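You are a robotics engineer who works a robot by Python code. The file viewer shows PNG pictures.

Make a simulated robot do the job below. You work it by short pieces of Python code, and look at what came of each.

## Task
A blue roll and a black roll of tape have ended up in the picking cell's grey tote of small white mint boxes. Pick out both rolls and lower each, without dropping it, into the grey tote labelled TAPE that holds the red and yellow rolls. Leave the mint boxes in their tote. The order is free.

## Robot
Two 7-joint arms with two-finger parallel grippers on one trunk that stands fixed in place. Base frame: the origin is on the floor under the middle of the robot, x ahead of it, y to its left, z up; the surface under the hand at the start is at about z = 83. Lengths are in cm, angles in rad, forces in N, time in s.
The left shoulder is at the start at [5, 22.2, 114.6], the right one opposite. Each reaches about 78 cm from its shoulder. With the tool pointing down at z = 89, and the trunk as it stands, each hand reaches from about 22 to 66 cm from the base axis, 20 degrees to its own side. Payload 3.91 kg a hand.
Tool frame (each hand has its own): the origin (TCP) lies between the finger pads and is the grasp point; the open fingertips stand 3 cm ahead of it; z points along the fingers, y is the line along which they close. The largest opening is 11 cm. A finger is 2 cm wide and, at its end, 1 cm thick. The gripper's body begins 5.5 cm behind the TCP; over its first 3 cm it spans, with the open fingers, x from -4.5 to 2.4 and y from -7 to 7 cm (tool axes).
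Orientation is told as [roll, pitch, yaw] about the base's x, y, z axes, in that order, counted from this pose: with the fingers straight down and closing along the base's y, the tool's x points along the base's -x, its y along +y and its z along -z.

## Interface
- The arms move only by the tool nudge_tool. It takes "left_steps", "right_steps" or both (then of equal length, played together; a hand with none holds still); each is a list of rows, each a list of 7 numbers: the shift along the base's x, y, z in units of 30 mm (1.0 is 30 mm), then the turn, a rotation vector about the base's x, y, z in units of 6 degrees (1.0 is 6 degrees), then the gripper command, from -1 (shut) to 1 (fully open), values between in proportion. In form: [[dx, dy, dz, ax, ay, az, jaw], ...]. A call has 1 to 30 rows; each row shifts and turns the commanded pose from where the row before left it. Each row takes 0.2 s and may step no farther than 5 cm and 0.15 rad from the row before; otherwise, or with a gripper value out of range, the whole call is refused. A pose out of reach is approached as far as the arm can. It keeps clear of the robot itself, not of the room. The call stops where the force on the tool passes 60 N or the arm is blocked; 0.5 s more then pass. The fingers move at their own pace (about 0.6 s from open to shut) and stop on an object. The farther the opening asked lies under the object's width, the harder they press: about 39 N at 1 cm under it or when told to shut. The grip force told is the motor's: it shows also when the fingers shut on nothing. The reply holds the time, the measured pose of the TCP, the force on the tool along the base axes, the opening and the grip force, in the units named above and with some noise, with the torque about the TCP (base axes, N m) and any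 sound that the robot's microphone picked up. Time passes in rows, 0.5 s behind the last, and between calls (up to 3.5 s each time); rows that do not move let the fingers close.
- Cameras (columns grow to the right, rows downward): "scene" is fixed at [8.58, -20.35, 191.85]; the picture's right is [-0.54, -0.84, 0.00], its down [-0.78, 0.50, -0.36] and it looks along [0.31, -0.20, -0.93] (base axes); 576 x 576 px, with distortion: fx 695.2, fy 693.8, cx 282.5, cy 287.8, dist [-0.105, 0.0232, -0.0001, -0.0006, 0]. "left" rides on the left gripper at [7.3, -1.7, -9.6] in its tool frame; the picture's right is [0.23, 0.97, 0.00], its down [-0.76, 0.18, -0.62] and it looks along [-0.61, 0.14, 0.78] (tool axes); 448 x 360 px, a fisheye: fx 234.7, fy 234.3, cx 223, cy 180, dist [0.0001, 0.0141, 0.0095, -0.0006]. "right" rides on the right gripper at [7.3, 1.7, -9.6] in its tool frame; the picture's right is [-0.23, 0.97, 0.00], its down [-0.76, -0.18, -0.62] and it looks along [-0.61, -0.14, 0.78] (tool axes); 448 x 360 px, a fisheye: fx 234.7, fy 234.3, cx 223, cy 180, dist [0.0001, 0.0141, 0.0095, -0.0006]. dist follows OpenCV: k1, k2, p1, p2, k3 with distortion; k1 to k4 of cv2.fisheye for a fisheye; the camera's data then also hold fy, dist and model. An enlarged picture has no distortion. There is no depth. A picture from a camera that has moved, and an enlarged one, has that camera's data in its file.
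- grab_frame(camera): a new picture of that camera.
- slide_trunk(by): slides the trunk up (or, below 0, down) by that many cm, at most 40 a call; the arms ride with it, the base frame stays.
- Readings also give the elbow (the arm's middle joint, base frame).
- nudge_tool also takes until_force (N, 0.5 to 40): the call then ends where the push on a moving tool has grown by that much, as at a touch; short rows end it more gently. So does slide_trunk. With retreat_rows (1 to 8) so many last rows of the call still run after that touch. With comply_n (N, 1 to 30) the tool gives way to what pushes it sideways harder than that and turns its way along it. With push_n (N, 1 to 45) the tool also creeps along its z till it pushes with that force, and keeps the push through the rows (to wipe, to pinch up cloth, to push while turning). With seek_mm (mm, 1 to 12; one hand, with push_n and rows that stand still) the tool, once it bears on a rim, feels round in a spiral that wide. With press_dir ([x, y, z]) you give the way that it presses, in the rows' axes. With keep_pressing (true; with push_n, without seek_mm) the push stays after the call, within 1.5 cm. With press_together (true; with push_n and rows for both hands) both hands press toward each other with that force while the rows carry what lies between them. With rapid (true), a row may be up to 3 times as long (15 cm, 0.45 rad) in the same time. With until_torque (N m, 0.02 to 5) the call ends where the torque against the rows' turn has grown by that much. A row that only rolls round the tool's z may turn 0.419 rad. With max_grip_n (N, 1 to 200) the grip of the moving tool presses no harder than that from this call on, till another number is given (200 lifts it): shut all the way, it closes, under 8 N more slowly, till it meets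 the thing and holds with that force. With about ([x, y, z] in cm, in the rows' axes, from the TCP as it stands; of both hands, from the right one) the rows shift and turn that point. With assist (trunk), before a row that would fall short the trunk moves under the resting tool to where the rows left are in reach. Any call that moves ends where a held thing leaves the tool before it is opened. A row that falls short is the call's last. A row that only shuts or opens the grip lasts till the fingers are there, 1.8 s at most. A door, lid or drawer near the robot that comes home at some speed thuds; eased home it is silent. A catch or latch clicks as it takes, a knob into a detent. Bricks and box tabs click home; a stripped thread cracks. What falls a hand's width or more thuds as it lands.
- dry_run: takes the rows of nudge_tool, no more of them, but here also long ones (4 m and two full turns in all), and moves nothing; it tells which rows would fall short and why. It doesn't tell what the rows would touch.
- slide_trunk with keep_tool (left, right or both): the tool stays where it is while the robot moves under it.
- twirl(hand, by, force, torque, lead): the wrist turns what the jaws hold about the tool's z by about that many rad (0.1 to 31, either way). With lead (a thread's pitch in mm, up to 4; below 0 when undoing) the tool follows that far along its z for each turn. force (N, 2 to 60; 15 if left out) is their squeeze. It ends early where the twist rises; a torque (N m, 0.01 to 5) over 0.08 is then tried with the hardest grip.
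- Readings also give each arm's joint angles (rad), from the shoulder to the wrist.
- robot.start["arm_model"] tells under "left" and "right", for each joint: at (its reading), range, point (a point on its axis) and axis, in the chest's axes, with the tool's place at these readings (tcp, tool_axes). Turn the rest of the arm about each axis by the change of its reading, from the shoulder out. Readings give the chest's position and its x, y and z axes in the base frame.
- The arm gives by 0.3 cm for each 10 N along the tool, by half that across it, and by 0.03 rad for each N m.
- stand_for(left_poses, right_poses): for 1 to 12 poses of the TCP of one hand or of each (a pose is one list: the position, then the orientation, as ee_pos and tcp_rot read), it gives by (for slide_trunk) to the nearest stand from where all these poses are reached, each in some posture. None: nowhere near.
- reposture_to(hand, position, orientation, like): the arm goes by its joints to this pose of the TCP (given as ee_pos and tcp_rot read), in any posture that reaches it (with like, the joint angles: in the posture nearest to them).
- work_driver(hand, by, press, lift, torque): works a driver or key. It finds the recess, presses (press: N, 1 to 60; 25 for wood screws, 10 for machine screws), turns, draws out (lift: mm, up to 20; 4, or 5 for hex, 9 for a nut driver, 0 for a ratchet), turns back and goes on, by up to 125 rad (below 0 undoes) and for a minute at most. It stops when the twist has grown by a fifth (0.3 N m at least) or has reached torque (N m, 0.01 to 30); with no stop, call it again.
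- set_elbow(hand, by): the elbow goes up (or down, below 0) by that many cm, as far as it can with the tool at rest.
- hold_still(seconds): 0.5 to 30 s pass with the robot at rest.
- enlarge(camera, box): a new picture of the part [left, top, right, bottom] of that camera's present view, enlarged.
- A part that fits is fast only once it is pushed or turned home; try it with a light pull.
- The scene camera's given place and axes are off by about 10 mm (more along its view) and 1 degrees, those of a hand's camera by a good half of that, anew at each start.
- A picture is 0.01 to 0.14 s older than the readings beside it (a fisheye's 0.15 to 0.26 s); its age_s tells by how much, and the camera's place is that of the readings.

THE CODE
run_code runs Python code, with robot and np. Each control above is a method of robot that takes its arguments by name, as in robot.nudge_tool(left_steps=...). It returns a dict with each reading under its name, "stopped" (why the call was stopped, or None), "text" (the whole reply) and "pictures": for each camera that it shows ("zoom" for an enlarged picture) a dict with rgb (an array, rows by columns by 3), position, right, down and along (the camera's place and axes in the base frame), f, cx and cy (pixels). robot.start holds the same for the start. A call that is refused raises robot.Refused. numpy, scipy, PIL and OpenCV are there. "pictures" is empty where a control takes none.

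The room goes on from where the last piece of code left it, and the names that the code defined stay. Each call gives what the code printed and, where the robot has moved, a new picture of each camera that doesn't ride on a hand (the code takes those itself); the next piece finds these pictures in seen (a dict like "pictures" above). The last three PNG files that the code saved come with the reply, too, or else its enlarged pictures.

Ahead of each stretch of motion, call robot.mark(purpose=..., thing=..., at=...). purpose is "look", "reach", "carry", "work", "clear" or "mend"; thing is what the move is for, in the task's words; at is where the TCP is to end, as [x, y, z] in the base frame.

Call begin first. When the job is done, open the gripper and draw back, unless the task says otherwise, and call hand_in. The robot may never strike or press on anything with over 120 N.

Request:
begin()

```text
The code runs in /workdir/runs/start0.
time: 0.0
left_ee_pos: [27.96, -1.72, 128.76]
left_tcp_rot: [-0.001, 0.0, 0.001]
left_contact_force: [0.1, 0.4, -0.1]
left_ft_torque: [-0.01, 0.0, -0.02]
left_gripper_width: 11.0
left_grasp_force: 0.1
left_joint angles: [2.272, 0.115, -1.213, 1.426, -0.866, 2.009, -1.532]
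left_elbow: [27.45, 23.74, 134.4]
right_ee_pos: [31.1, -34.34, 123.9]
right_tcp_rot: [0.001, 0.002, 0.001]
right_contact_force: [-0.7, 0.1, -0.8]
right_ft_torque: [-0.02, 0.01, -0.01]
right_gripper_width: 11.01
right_grasp_force: 0.0
right_joint angles: [0.005, 2.194, 0.541, 1.765, -0.815, 1.88, -2.649]
right_elbow: [6.63, -45.65, 132.91]
trunk travel left (down, up): [-38.8, 9.5]
chest position: [0.02, 0.03, 114.59]
chest axes: [[1.0, 0.0, 0.0], [0.0, 1.0, 0.0], [0.0, 0.0, 1.0]]
at 0 s; pictures: scene
```

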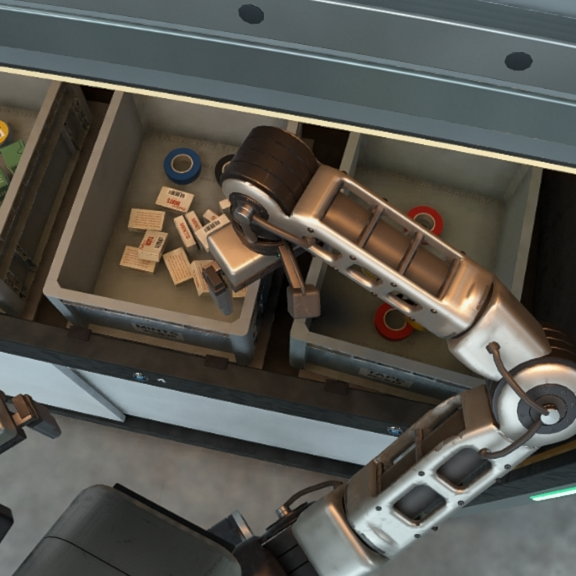

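```python
import cv2
from PIL import Image
print(robot.start.keys())
for k,v in robot.start['pictures'].items():
    print(k,{a:b for a,b in v.items() if a!='rgb'})
P={}
for c in ['left','right']:
    r=robot.grab_frame(camera=c)
    P[c]=r['pictures'][c]
    print(c,{a:b for a,b in P[c].items() if a!='rgb'})
    Image.fromarray(P[c]['rgb']).resize((896,720),Image.LANCZOS).save(c+'.png')
S0=robot.start['pictures']['scene']
Image.fromarray(S0['rgb']).resize((1152,1152),Image.LANCZOS).save('scene.png')
print(robot.start['arm_model'])
```

```text
dict_keys(['stopped', 'text', 'time', 'left_ee_pos', 'left_tcp_rot', 'left_contact_force', 'left_ft_torque', 'left_gripper_width', 'left_grasp_force', 'left_joint angles', 'left_elbow', 'right_ee_pos', 'right_tcp_rot', 'right_contact_force', 'right_ft_torque', 'right_gripper_width', 'right_grasp_force', 'right_joint angles', 'right_elbow', 'trunk travel left (down, up)', 'chest position', 'chest axes', 'pictures', 'arm_model'])
scene {'position': array([  8.58, -20.35, 191.85]), 'right': array([-0.5393, -0.8421,  0.    ]), 'down': array([-0.7841,  0.5022, -0.3646]), 'along': array([ 0.3071, -0.1967, -0.9311]), 'f': 695.2, 'cx': 282.5, 'cy': 287.8, 'fy': 693.8, 'dist': array([-1.05e-01,  2.32e-02, -1.00e-04, -6.00e-04,  0.00e+00]), 'model': 'radial', 'age_s': 0.041}
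right {'position': array([ 23.75, -32.58, 133.31]), 'right': array([0.2261, 0.9741, 0.0028]), 'down': array([ 0.7612, -0.1785,  0.6234]), 'along': array([ 0.6078, -0.1388, -0.7819]), 'f': 234.7, 'cx': 223.0, 'cy': 180.0, 'fy': 234.3, 'dist': array([ 0.0001,  0.0141,  0.0095, -0.0006]), 'model': 'fisheye', 'age_s': 0.222}
left {'position': array([ 20.66,  -3.6 , 138.37]), 'right': array([-0.2301,  0.9731, -0.0033]), 'down': array([0.7616, 0.1823, 0.622 ]), 'along': array([ 0.6058,  0.1405, -0.783 ]), 'f': 234.7, 'cx': 223.0, 'cy': 180.0, 'fy': 234.3, 'dist': array([ 0.0001,  0.0141,  0.0095, -0.0006]), 'model': 'fisheye', 'age_s': 0.208}
left {'position': array([ 20.66,  -3.6 , 138.37]), 'right': array([-0.2301,  0.9731, -0.0033]), 'down': array([0.7616, 0.1823, 0.622 ]), 'along': array([ 0.6058,  0.1405, -0.783 ]), 'f': 234.7, 'cx': 223.0, 'cy': 180.0, 'fy': 234.3, 'dist': array([ 0.0001,  0.0141,  0.0095, -0.0006]), 'model': 'fisheye', 'age_s': 0.208}
right {'position': array([ 23.75, -32.58, 133.31]), 'right': array([0.2261, 0.9741, 0.0028]), 'down': array([ 0.7612, -0.1785,  0.6234]), 'along': array([ 0.6078, -0.1388, -0.7819]), 'f': 234.7, 'cx': 223.0, 'cy': 180.0, 'fy': 234.3, 'dist': array([ 0.0001,  0.0141,  0.0095, -0.0006]), 'model': 'fisheye', 'age_s': 0.222}
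{'left': {'at': [2.27242, 0.11606, -1.21283, 1.42628, -0.86638, 2.00957, -1.5331], 'range': [[-1.15192, 2.96706], [-0.40143, 2.56563], [-2.56563, 2.56563], [0.03491, 2.51327], [-2.86234, 2.86234], [-2.00713, 2.00713], [-3.00197, 3.00197]], 'point': [[5.0, 15.78, 0.0], [5.0, 22.22, 0.0], [11.77, 23.26, 5.72], [27.29, 23.81, 19.75], [28.54, 15.97, 24.85], [27.9, -1.73, 33.21], [27.9, -1.74, 27.71]], 'axis': [[0.0, -1.0, 0.0], [-0.6454, 0.0, 0.7638], [-0.7587, -0.1158, -0.6411], [0.6355, -0.348, -0.6893], [0.0325, 0.9039, -0.4264], [0.9994, -0.036, -0.0001], [0.0002, 0.0017, 1.0]], 'slides': [False, False, False, False, False, False, False], 'tcp': [27.9, -1.76, 14.21], 'tool_axes': [[-1.0, -0.0018, 0.0002], [-0.0018, 1.0, -0.0017], [-0.0002, -0.0017, -1.0]]}, 'right': {'at': [0.00593, 2.19301, 0.54175, 1.76418, -0.81437, 1.87937, -2.64924], 'range': [[-1.15192, 2.96706], [-0.40143, 2.56563], [-2.56563, 2.56563], [0.03491, 2.51327], [-2.86234, 2.86234], [-2.00713, 2.00713], [-3.00197, 3.00197]], 'point': [[5.0, -15.78, 0.0], [5.0, -22.22, 0.0], [4.97, -29.48, 5.2], [6.61, -45.8, 18.19], [14.66, -43.13, 22.31], [31.09, -34.29, 28.26], [31.09, -34.29, 22.76]], 'axis': [[0.0, -1.0, 0.0], [-1.0, 0.0, -0.0059], [-0.0035, -0.8125, 0.5829], [-0.5198, 0.4994, 0.6931], [0.839, 0.4511, 0.3042], [-0.4736, 0.8807, 0.0003], [0.0002, 0.0005, -1.0]], 'slides': [False, False, False, False, False, False, False], 'tcp': [31.1, -34.28, 9.26], 'tool_axes': [[-1.0, -0.001, -0.0002], [-0.001, 1.0, 0.0005], [0.0002, 0.0005, -1.0]]}}
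at 0 s; pictures: left.png, right.png, scene.png
```

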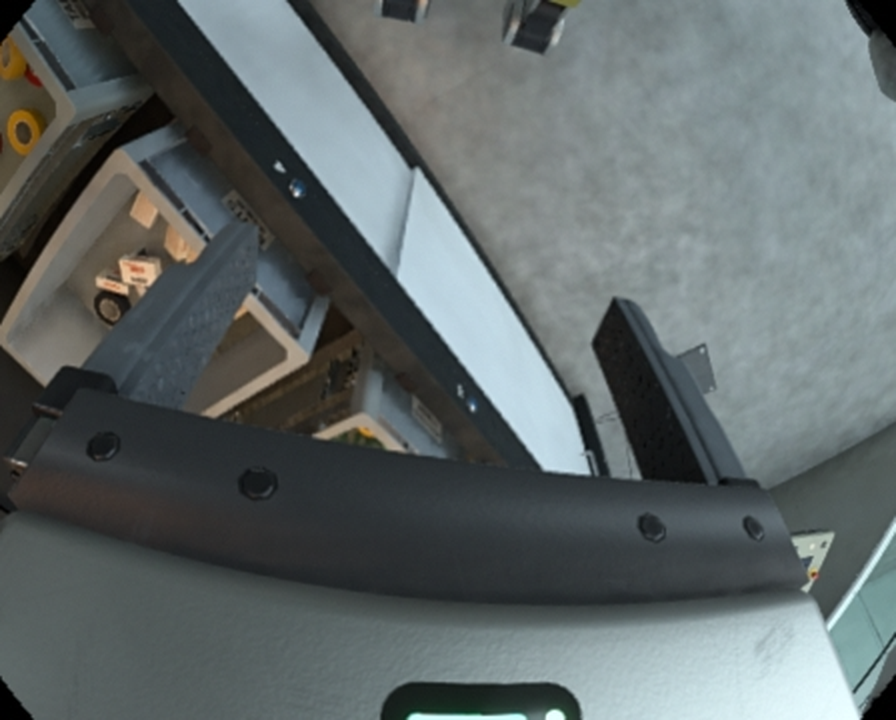

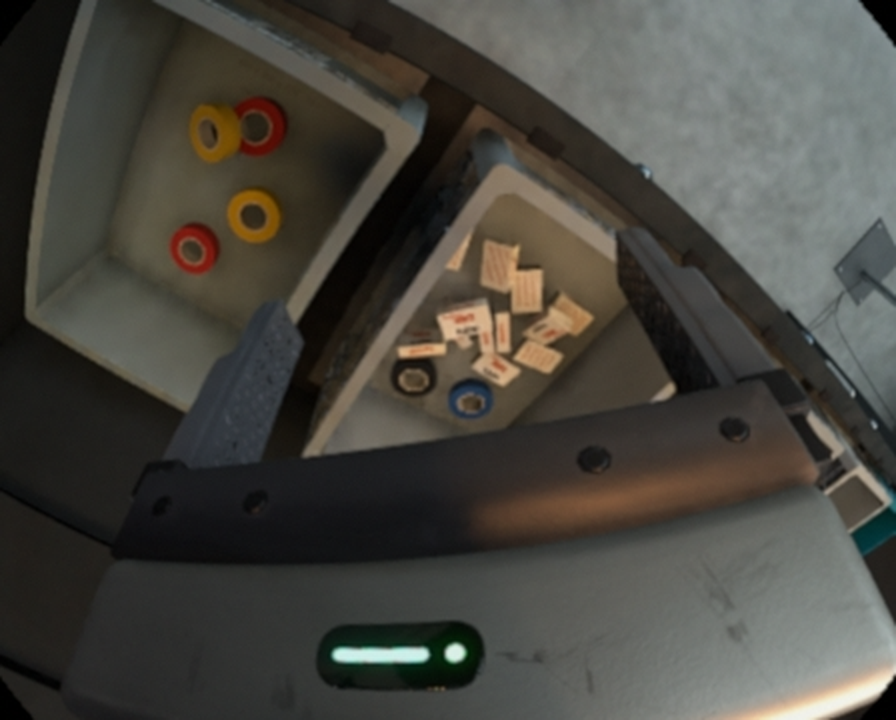

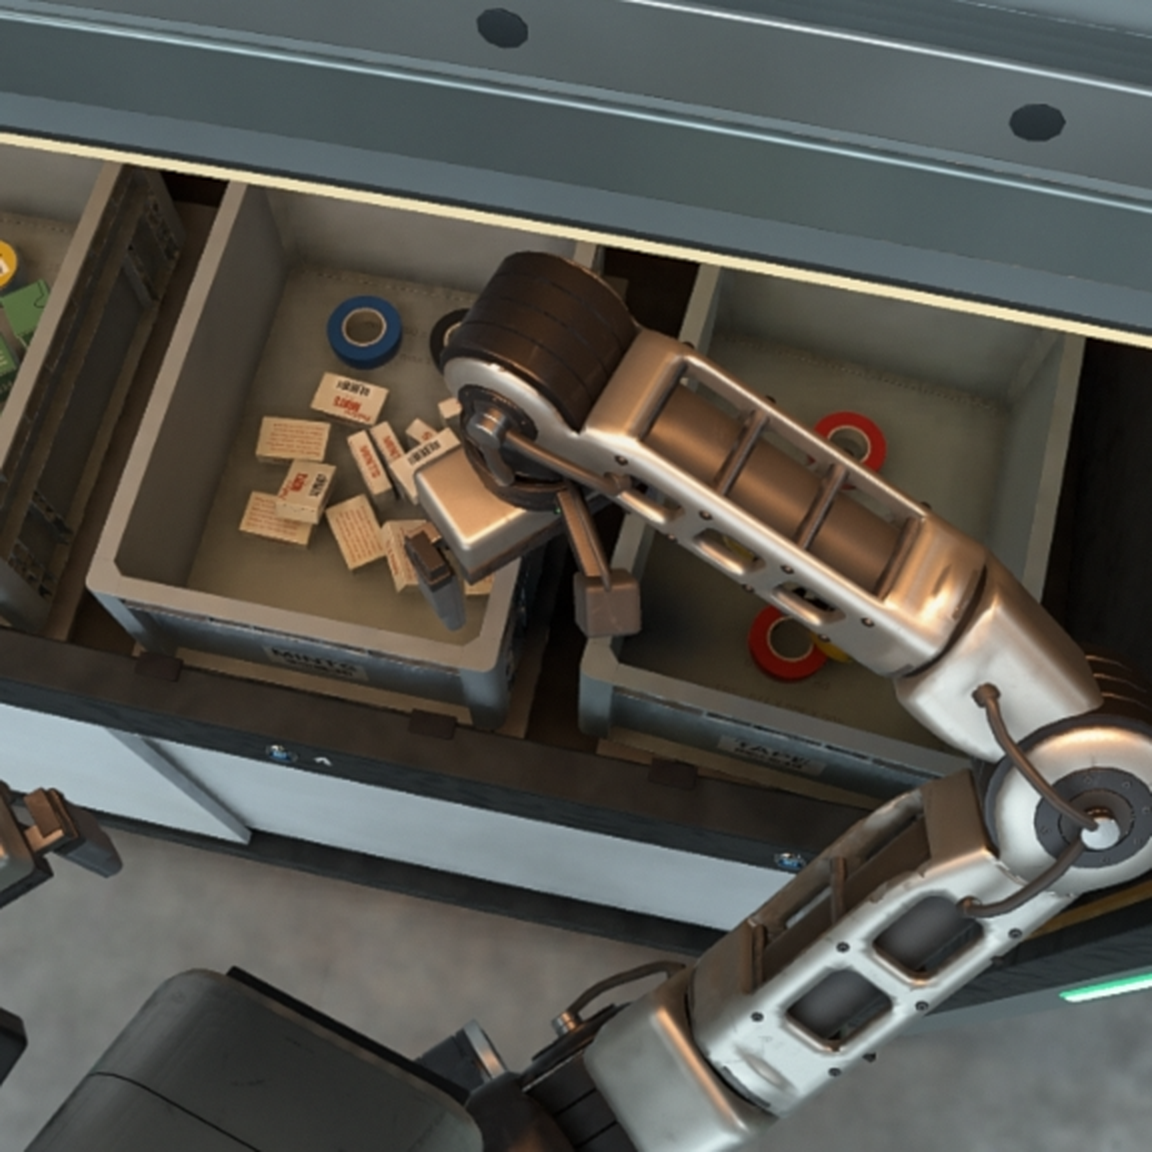

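```python
def ray(cam,u,v):
    K=np.array([[cam['f'],0,cam['cx']],[0,cam.get('fy',cam['f']),cam['cy']],[0,0,1.]])
    p=np.array([[[u,v]]],float)
    m=cam.get('model')
    if m=='fisheye':
        x=(u-cam['cx'])/cam['f'];y=(v-cam['cy'])/cam['fy'];td=np.hypot(x,y);k=cam['dist'];t=td
        for _ in range(30):
            t=t-(t*(1+k[0]*t**2+k[1]*t**4+k[2]*t**6+k[3]*t**8)-td)/(1+3*k[0]*t**2+5*k[1]*t**4+7*k[2]*t**6+9*k[3]*t**8)
        d=np.array([np.sin(t)*x/max(td,1e-9),np.sin(t)*y/max(td,1e-9),np.cos(t)])
    elif m=='radial':
        x,y=cv2.undistortPoints(p,K,np.array(cam['dist']))[0,0]; d=np.array([x,y,1])
    else:
        d=np.array([(u-cam['cx'])/cam['f'],(v-cam['cy'])/cam.get('fy',cam['f']),1])
    d=d[0]*np.array(cam['right'])+d[1]*np.array(cam['down'])+d[2]*np.array(cam['along'])
    return np.array(cam['position'],float),d/np.linalg.norm(d)
def proj(cam,X):
    d=np.array(X,float)-cam['position']
    x,y,z=d@cam['right'],d@cam['down'],d@cam['along']
    m=cam.get('model')
    if m=='fisheye':
        r=np.hypot(x,y);t=np.arctan2(r,z);k=cam['dist'];td=t*(1+k[0]*t**2+k[1]*t**4+k[2]*t**6+k[3]*t**8)
        a,b=td*x/r,td*y/r
    elif m=='radial':
        a,b=x/z,y/z;r2=a*a+b*b;k=cam['dist'];s=1+k[0]*r2+k[1]*r2**2
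        a,b=a*s+2*k[2]*a*b+k[3]*(r2+2*a*a),b*s+k[2]*(r2+2*b*b)+2*k[3]*a*b
    else: a,b=x/z,y/z
    return np.array([cam['cx']+cam['f']*a,cam['cy']+cam.get('fy',cam['f'])*b])
def atz(cam,u,v,z):
    o,d=ray(cam,u,v);return o+d*(z-o[2])/d[2]
def tri(*obs):
    A=np.zeros((3,3));b=np.zeros(3);R=[ray(*o) for o in obs]
    for o,d in R:
        M=np.eye(3)-np.outer(d,d);A+=M;b+=M@o
    X=np.linalg.solve(A,b)
    return X.round(2),[round(float(np.linalg.norm(np.cross(X-o,d))),2) for o,d in R]
def zoom(c,box,name):
    r=robot.enlarge(camera=c,box=box);z=r['pictures']['zoom']
    Image.fromarray(z['rgb']).save(name);print(z['rgb'].shape,{a:b for a,b in z.items() if a!='rgb'});return z
np.set_printoptions(precision=2,suppress=True)
Z1=zoom('scene',[110,120,290,300],'z1.png')
Z2=zoom('right',[180,105,310,225],'z2.png')
Z3=zoom('left',[0,60,170,220],'z3.png')
```

```text
(576, 576, 3) {'position': array([  8.58, -20.35, 191.85]), 'right': array([-0.54, -0.84,  0.  ]), 'down': array([-0.78,  0.5 , -0.36]), 'along': array([ 0.31, -0.2 , -0.93]), 'f': 2194.0, 'cx': 551.5, 'cy': 537.0, 'age_s': 0.041}
(448, 448, 3) {'position': array([ 23.75, -32.58, 133.31]), 'right': array([0.23, 0.97, 0.  ]), 'down': array([ 0.76, -0.18,  0.62]), 'along': array([ 0.61, -0.14, -0.78]), 'f': 752.7, 'cx': 144.3, 'cy': 278.0, 'age_s': 0.222}
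(448, 448, 3) {'position': array([ 20.66,  -3.6 , 138.37]), 'right': array([-0.23,  0.97, -0.  ]), 'down': array([0.76, 0.18, 0.62]), 'along': array([ 0.61,  0.14, -0.78]), 'f': 344.8, 'cx': 527.8, 'cy': 323.7, 'age_s': 0.208}
at 0 s; pictures: z1.png, z2.png, z3.png
```

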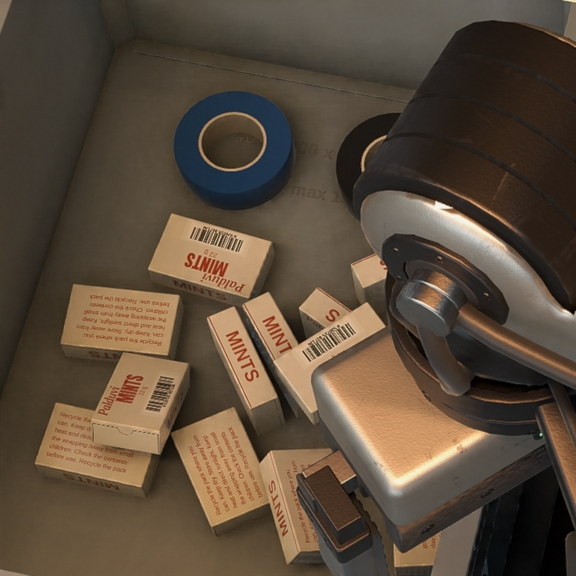

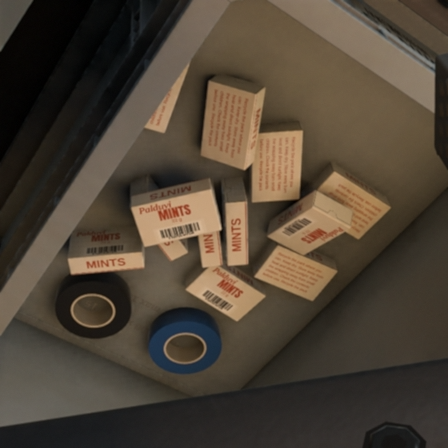

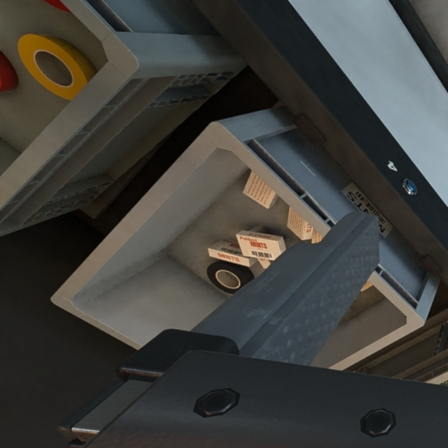

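```python
R0=P['right'];L0=P['left']
print('blue',tri((Z1,232,142),(Z2,185,348)))
print('black',tri((Z3,228,279),(Z2,93,311)))
print('barcode of leaning box',tri((Z1,329,340),(Z2,180,231),(Z3,261,255)),tri((Z1,329,340),(Z2,180,231)),tri((Z2,180,231),(Z3,261,255)))
# mint tote rim corners
print('mint front right',tri((S0,490/2,668/2),(R0,502/2,166/2),(Z3,215,122)))
print('mint front left',tri((S0,87/2,583/2),(L0,308/2,358/2)))
print('mint back right',tri((R0,303/2,455/2),(Z3,51,298)))
print('tape front left',tri((S0,583/2,672/2),(R0,418/2,135/2),(Z3,139,63)))
for nm,(u,v) in dict(fl=(87,583),fr=(490,668),left_back=(230,183),rb=(600,247),tfl=(583,672),tlb=(700,265),trb=(1084,340),trf=(1030,625)).items():
    print(nm,atz(S0,u/2,v/2,100))
Z4=zoom('scene',[0,0,576,576],'z1.png')
Z5=zoom('right',[0,0,230,230],'z2.png')
Z6=zoom('right',[130,40,360,270],'z3.png')
```

```text
blue (array([ 79.  , -41.58,  75.76]), [0.83, 0.83])
black (array([ 60.66, -45.07,  89.23]), [0.28, 0.28])
barcode of leaning box (array([ 55.32, -37.73,  90.09]), [2.01, 1.46, 1.03]) (array([ 62.87, -39.12,  77.93]), [1.12, 1.12]) (array([ 52.69, -36.68,  92.12]), [0.24, 0.24])
mint front right (array([ 33.47, -30.98, 101.92]), [1.8, 0.82, 1.0])
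mint front left (array([ 57.66, -11.12,  96.54]), [1.23, 1.23])
mint back right (array([ 57.55, -55.96, 102.52]), [0.55, 0.55])
tape front left (array([ 30.04, -36.03, 101.85]), [1.67, 0.77, 0.92])
fl [ 56.86 -10.61 100.  ]
fr [ 35.88 -31.67 100.  ]
left_back [ 82.36 -35.36 100.  ]
rb [ 60.82 -57.09 100.  ]
tfl [ 32.17 -36.94 100.  ]
tlb [ 55.21 -62.78 100.  ]
trb [ 33.72 -84.23 100.  ]
trf [ 17.94 -65.46 100.  ]
(576, 576, 3) {'position': array([  8.58, -20.35, 191.85]), 'right': array([-0.54, -0.84,  0.  ]), 'down': array([-0.78,  0.5 , -0.36]), 'along': array([ 0.31, -0.2 , -0.93]), 'f': 668.2, 'cx': 281.9, 'cy': 287.7, 'age_s': 0.041}
(448, 448, 3) {'position': array([ 23.75, -32.58, 133.31]), 'right': array([0.23, 0.97, 0.  ]), 'down': array([ 0.76, -0.18,  0.62]), 'along': array([ 0.61, -0.14, -0.78]), 'f': 182.5, 'cx': 391.2, 'cy': 391.2, 'age_s': 0.222}
(448, 448, 3) {'position': array([ 23.75, -32.58, 133.31]), 'right': array([0.23, 0.97, 0.  ]), 'down': array([ 0.76, -0.18,  0.62]), 'along': array([ 0.61, -0.14, -0.78]), 'f': 361.9, 'cx': 172.8, 'cy': 281.5, 'age_s': 0.222}
at 0 s; pictures: z1.png, z2.png, z3.png
```

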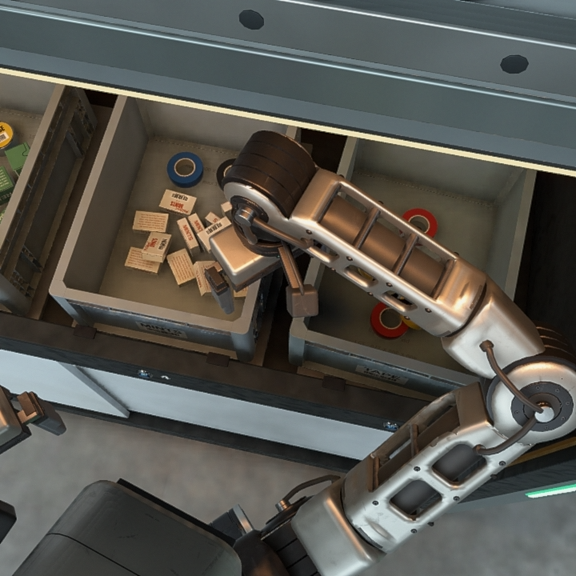

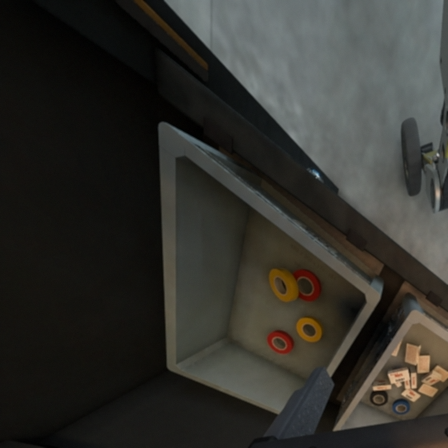

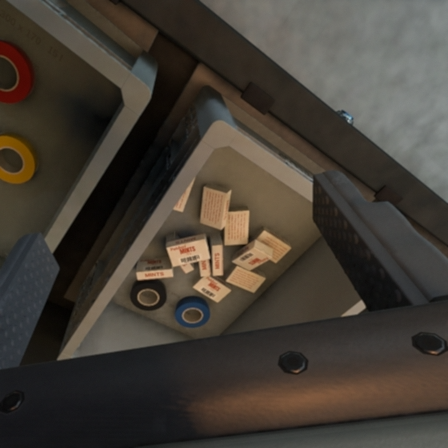

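```python
def gam(a,g=0.5): return (255*(a/255.)**g).astype(np.uint8)
Image.fromarray(gam(R0['rgb'],0.45)).resize((1120,900),Image.LANCZOS).save('z1.png')
Image.fromarray(gam(L0['rgb'],0.45)).resize((1120,900),Image.LANCZOS).save('z2.png')
for uv in [(5,330),(20,345),(10,250),(50,275),(440,300)]:
    print(uv,ray(R0,*uv)[1],ray(L0,*uv)[1])
Z7=zoom('left',[360,220,448,340],'z3.png')
```

```text
(5, 330) [ 0.5  -0.87 -0.05] [ 0.83 -0.55 -0.05]
(20, 345) [ 0.56 -0.83 -0.02] [ 0.87 -0.5  -0.02]
(10, 250) [ 0.38 -0.87 -0.31] [ 0.73 -0.62 -0.3 ]
(50, 275) [ 0.53 -0.79 -0.31] [ 0.83 -0.47 -0.3 ]
(440, 300) [ 0.8   0.58 -0.14] [ 0.46  0.88 -0.15]
(448, 448, 3) {'position': array([ 20.66,  -3.6 , 138.37]), 'right': array([-0.23,  0.97, -0.  ]), 'down': array([0.76, 0.18, 0.62]), 'along': array([ 0.61,  0.14, -0.78]), 'f': 229.8, 'cx': -45.0, 'cy': -45.0, 'age_s': 0.208}
at 0 s; pictures: z1.png, z2.png, z3.png
```

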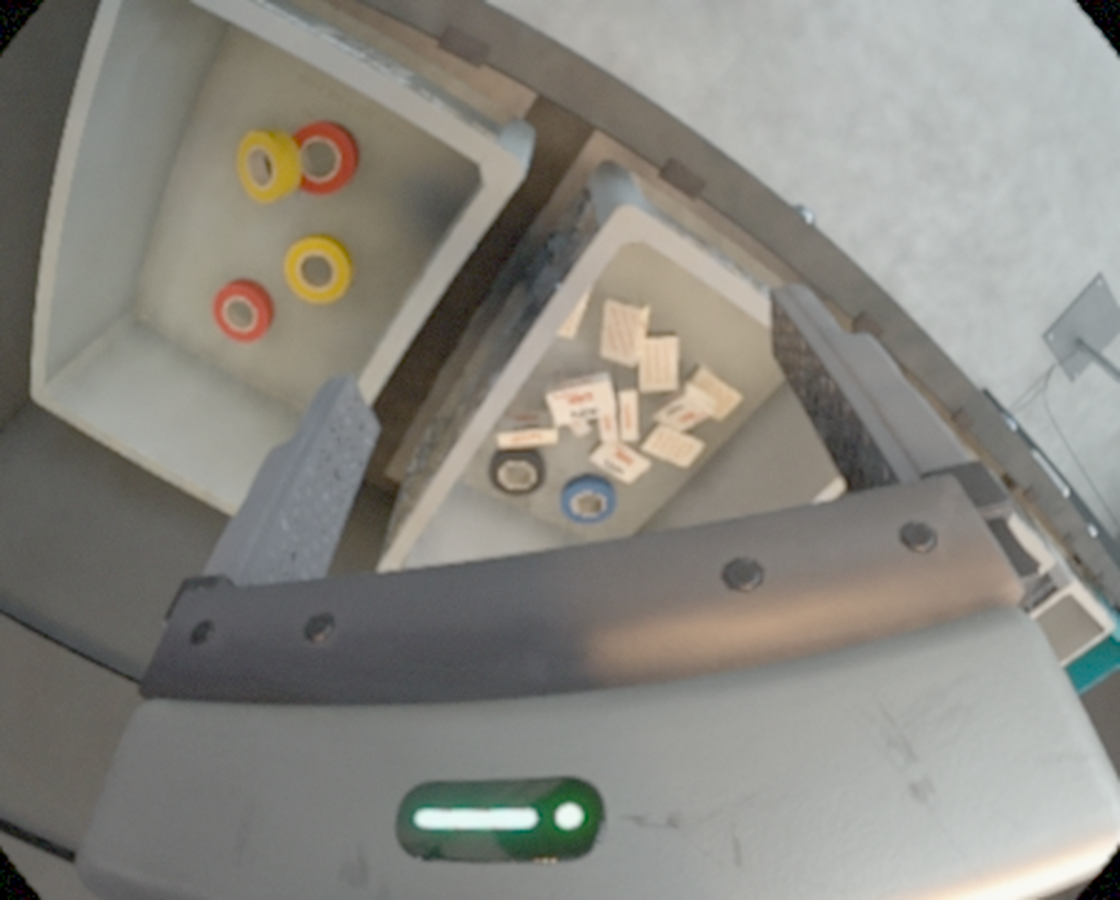

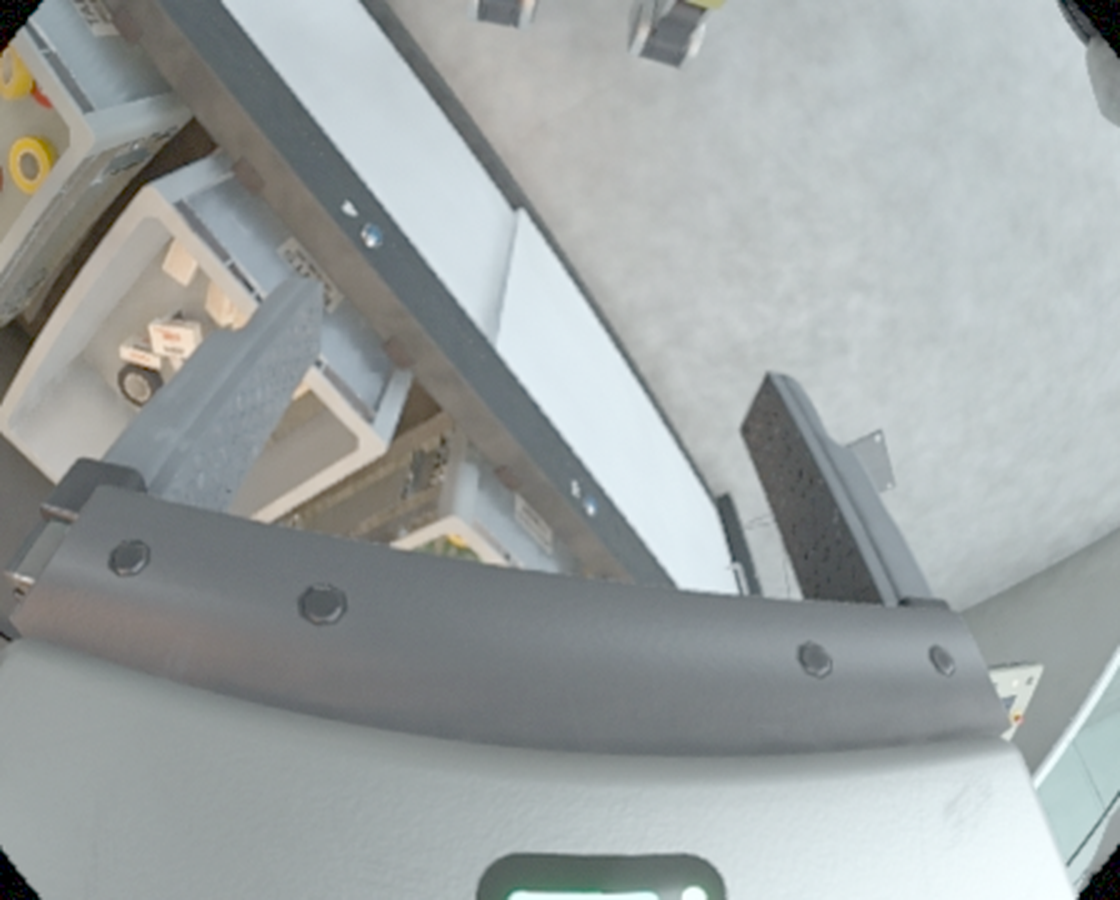

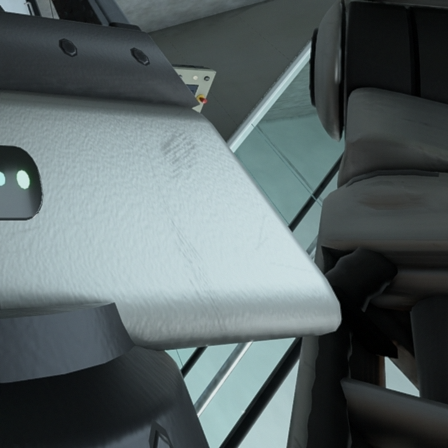

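```python
Z8=zoom('right',[0,230,90,345],'z1.png')
Z9=zoom('right',[360,200,448,340],'z2.png')
Z10=zoom('left',[0,200,90,340],'z3.png')
for z,n in ((Z8,'z1'),(Z9,'z2'),(Z10,'z3')):
    Image.fromarray(gam(z['rgb'],0.6)).resize((896,896),Image.LANCZOS).save(n+'.png')
```

```text
(448, 448, 3) {'position': array([ 23.75, -32.58, 133.31]), 'right': array([0.23, 0.97, 0.  ]), 'down': array([ 0.76, -0.18,  0.62]), 'along': array([ 0.61, -0.14, -0.78]), 'f': 235.7, 'cx': 505.2, 'cy': -57.6, 'age_s': 0.222}
(448, 448, 3) {'position': array([ 23.75, -32.58, 133.31]), 'right': array([0.23, 0.97, 0.  ]), 'down': array([ 0.76, -0.18,  0.62]), 'along': array([ 0.61, -0.14, -0.78]), 'f': 218.8, 'cx': -21.4, 'cy': -21.4, 'age_s': 0.222}
(448, 448, 3) {'position': array([ 20.66,  -3.6 , 138.37]), 'right': array([-0.23,  0.97, -0.  ]), 'down': array([0.76, 0.18, 0.62]), 'along': array([ 0.61,  0.14, -0.78]), 'f': 218.7, 'cx': 468.7, 'cy': -21.1, 'age_s': 0.208}
at 0 s; pictures: z1.png, z2.png, z3.png
```

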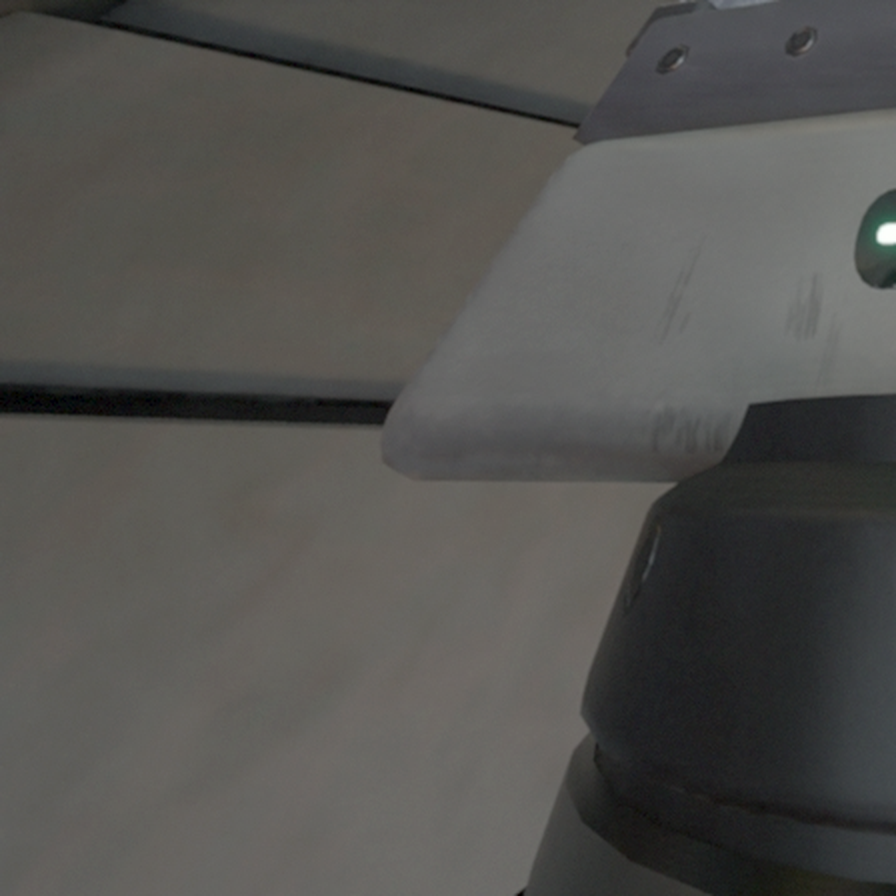

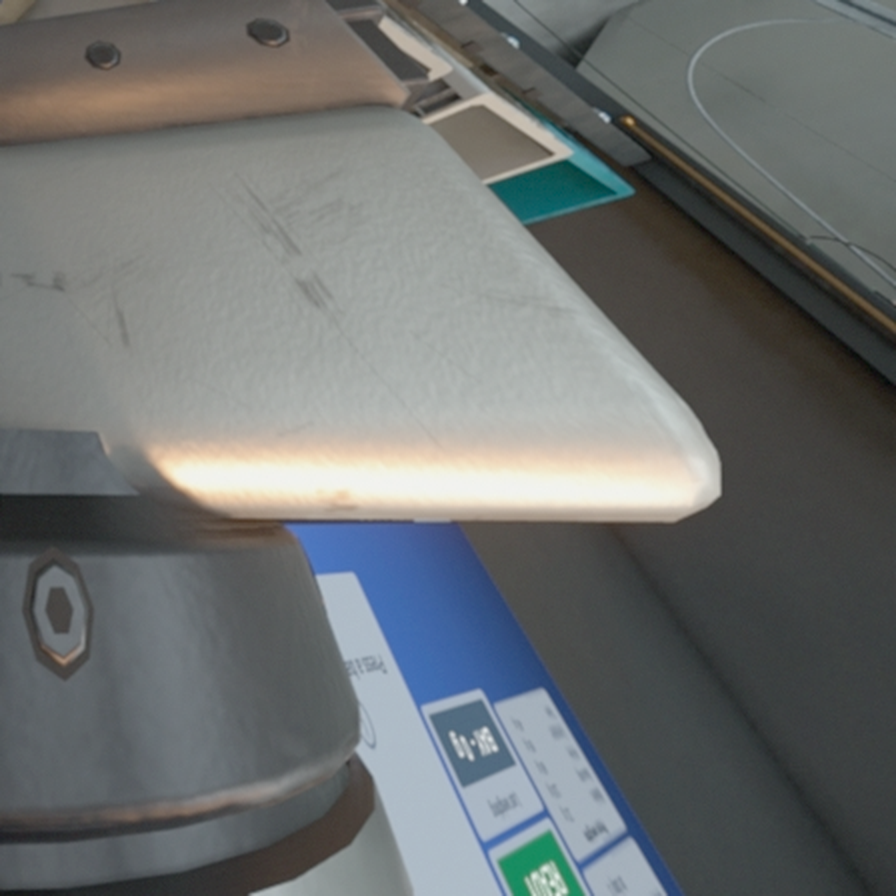

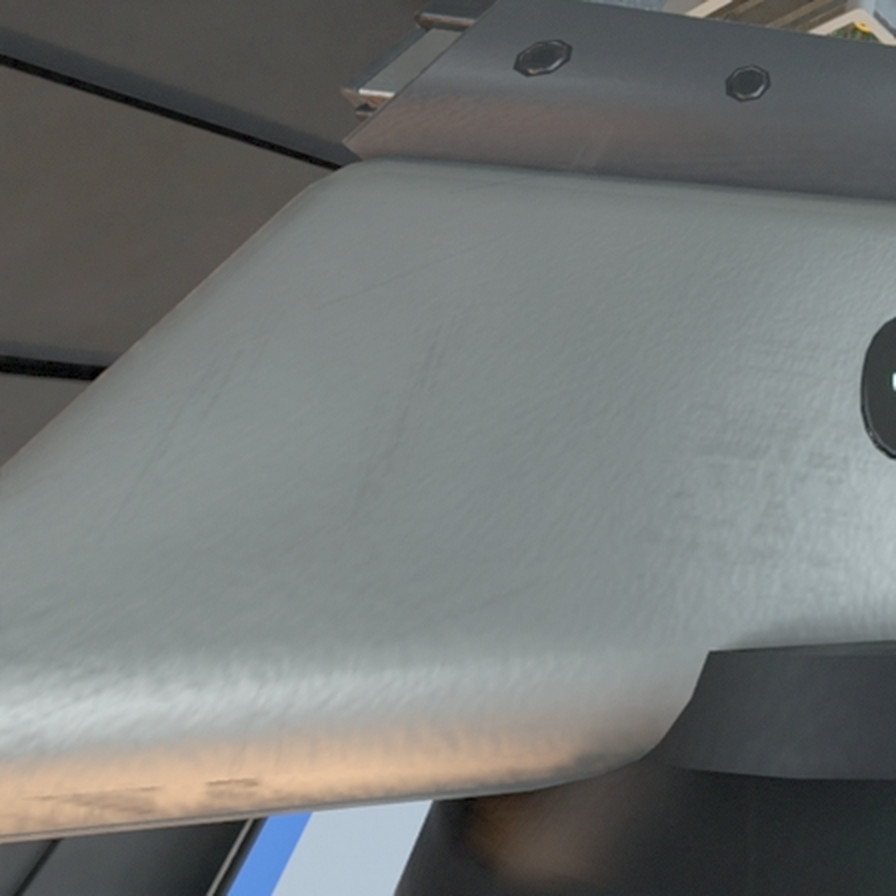

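```python
print(ray(Z8,262,447)[1],ray(Z8,100,447)[1],ray(Z10,20,447)[1])
def zoom2(c,box,name,g=0.7):
    r=robot.enlarge(camera=c,box=box);z=r['pictures']['zoom'];n=z['rgb'].shape[0]*2
    Image.fromarray(gam(z['rgb'],g)).resize((n,n),Image.LANCZOS).save(name);return z
A1=zoom2('scene',[30,200,250,420],'z1.png')
A2=zoom2('scene',[220,240,440,460],'z2.png')
A3=zoom2('right',[170,20,350,200],'z3.png')
```

```text
[ 0.78 -0.59  0.21] [ 0.63 -0.75  0.19] [ 0.87 -0.47  0.18]
at 0 s; pictures: z1.png, z2.png, z3.png
```

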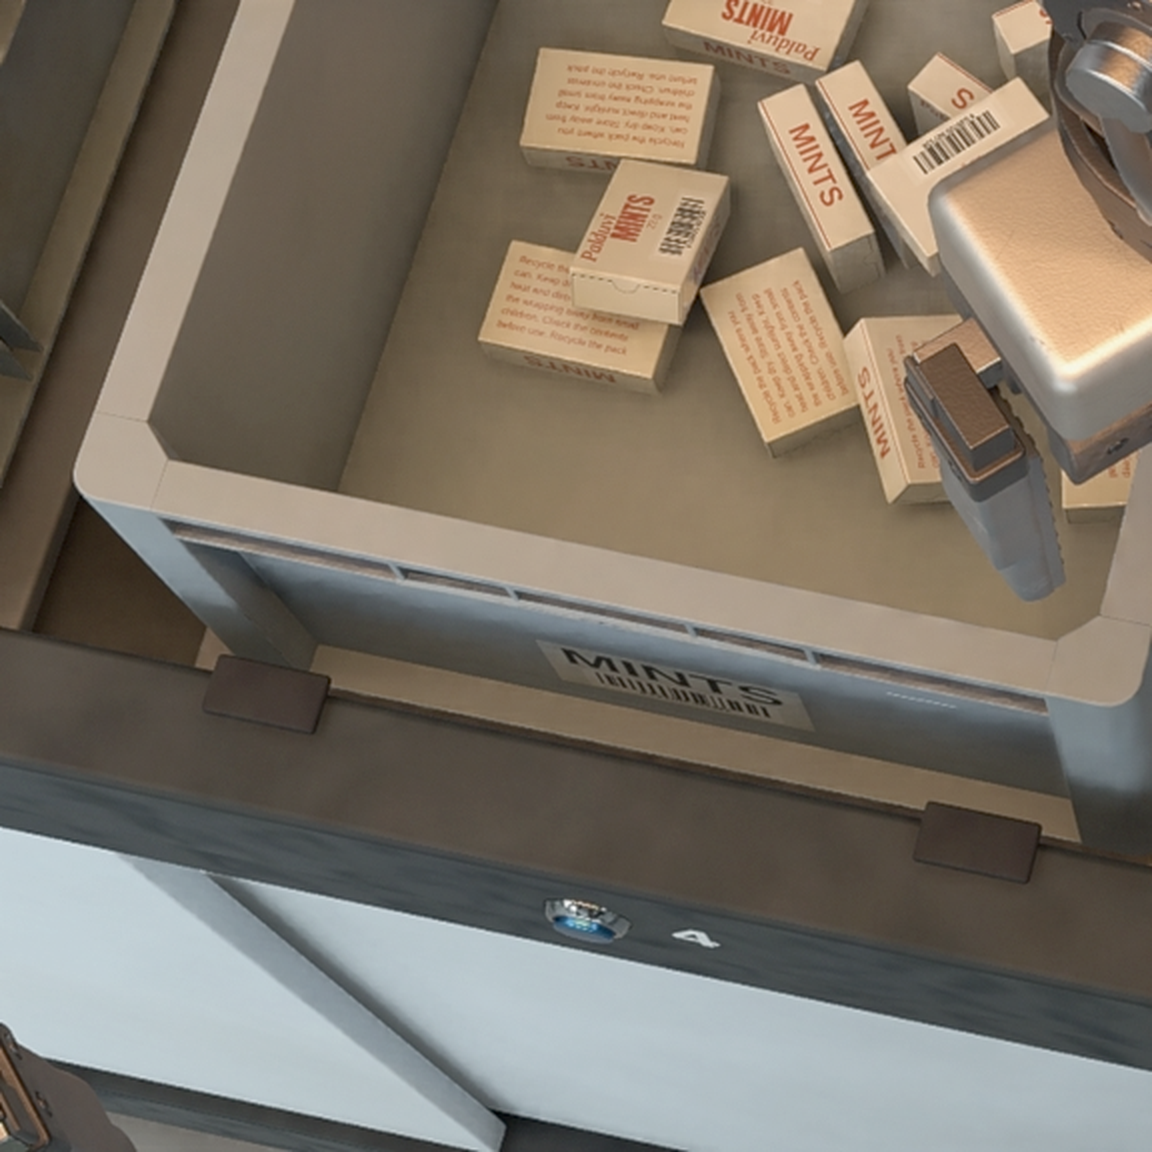

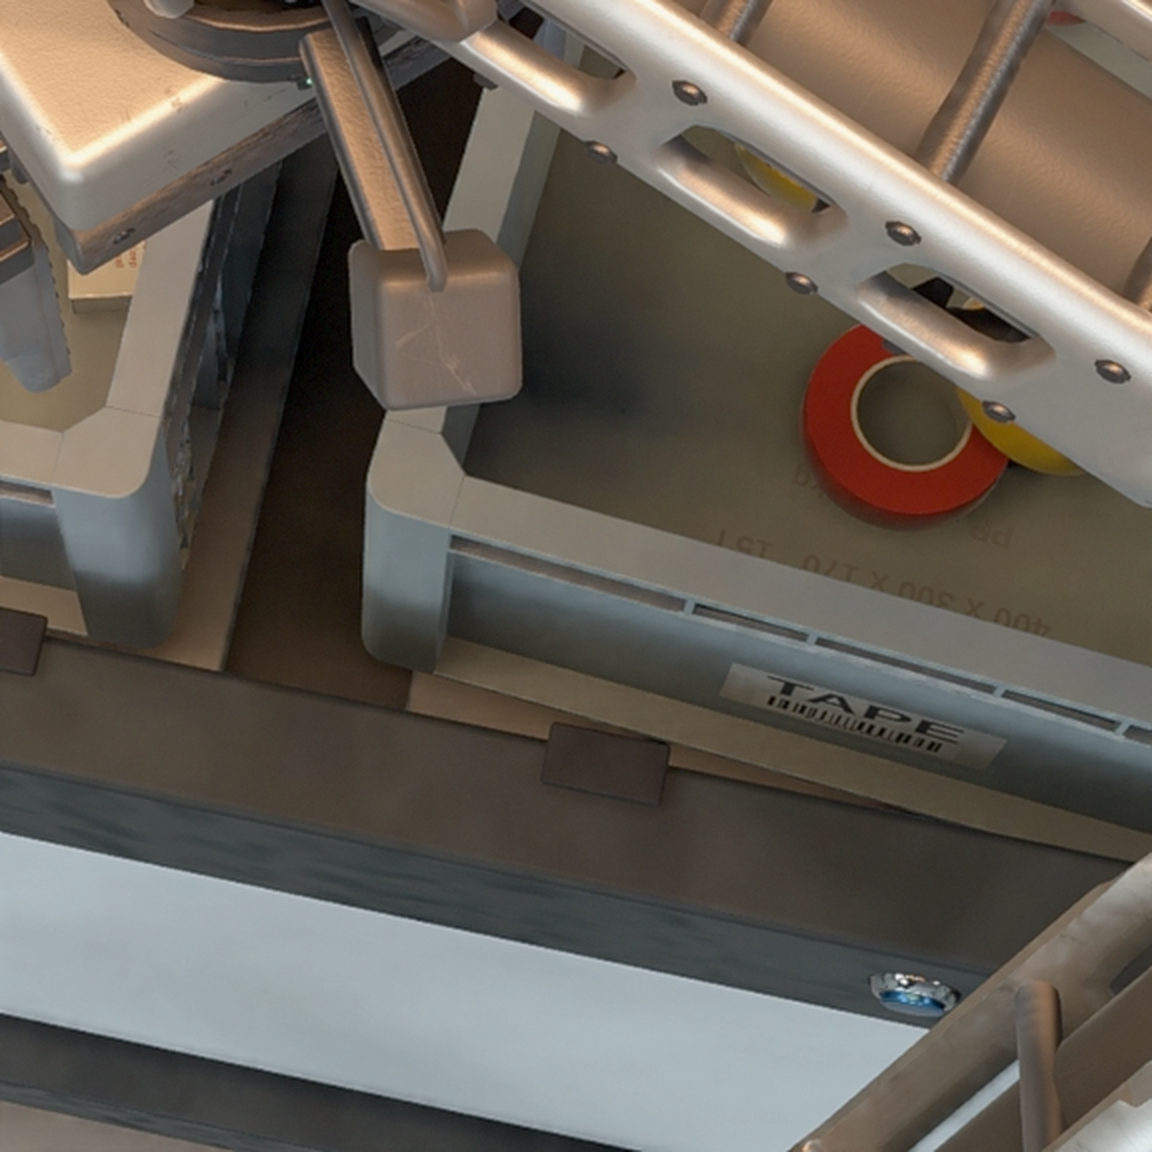

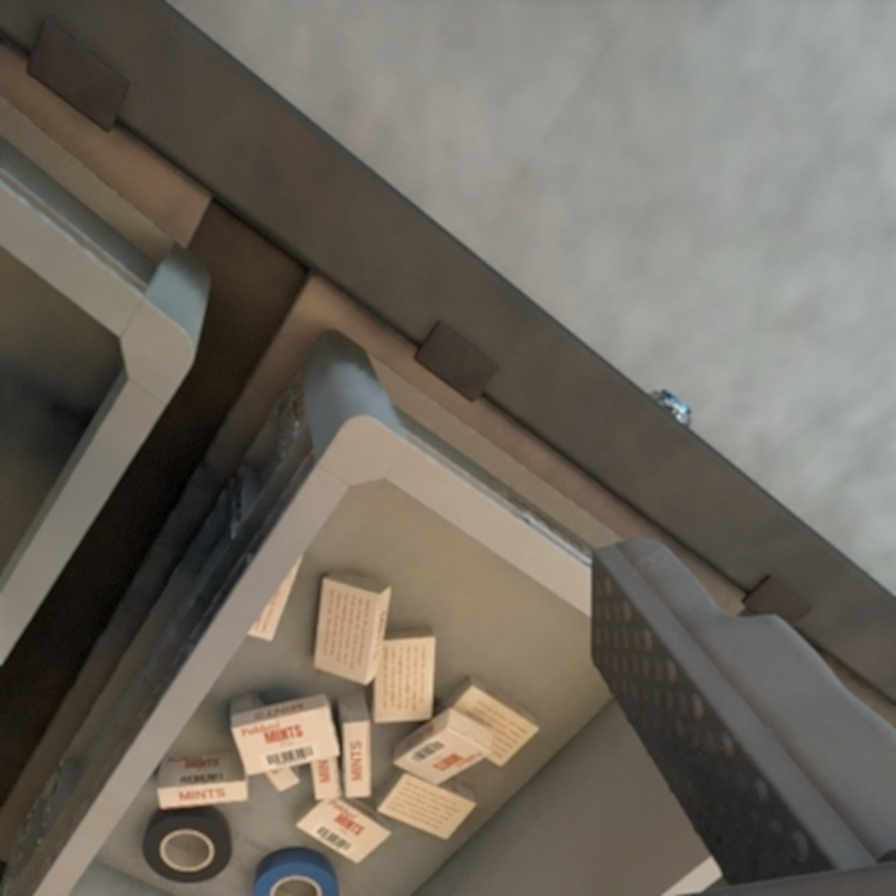

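```python
A4=zoom2('left',[0,10,110,170],'z1.png')
A5=zoom2('left',[110,70,260,220],'z2.png')
A6=zoom2('right',[70,35,180,145],'z3.png')
```

```text
at 0 s; pictures: z1.png, z2.png, z3.png
```

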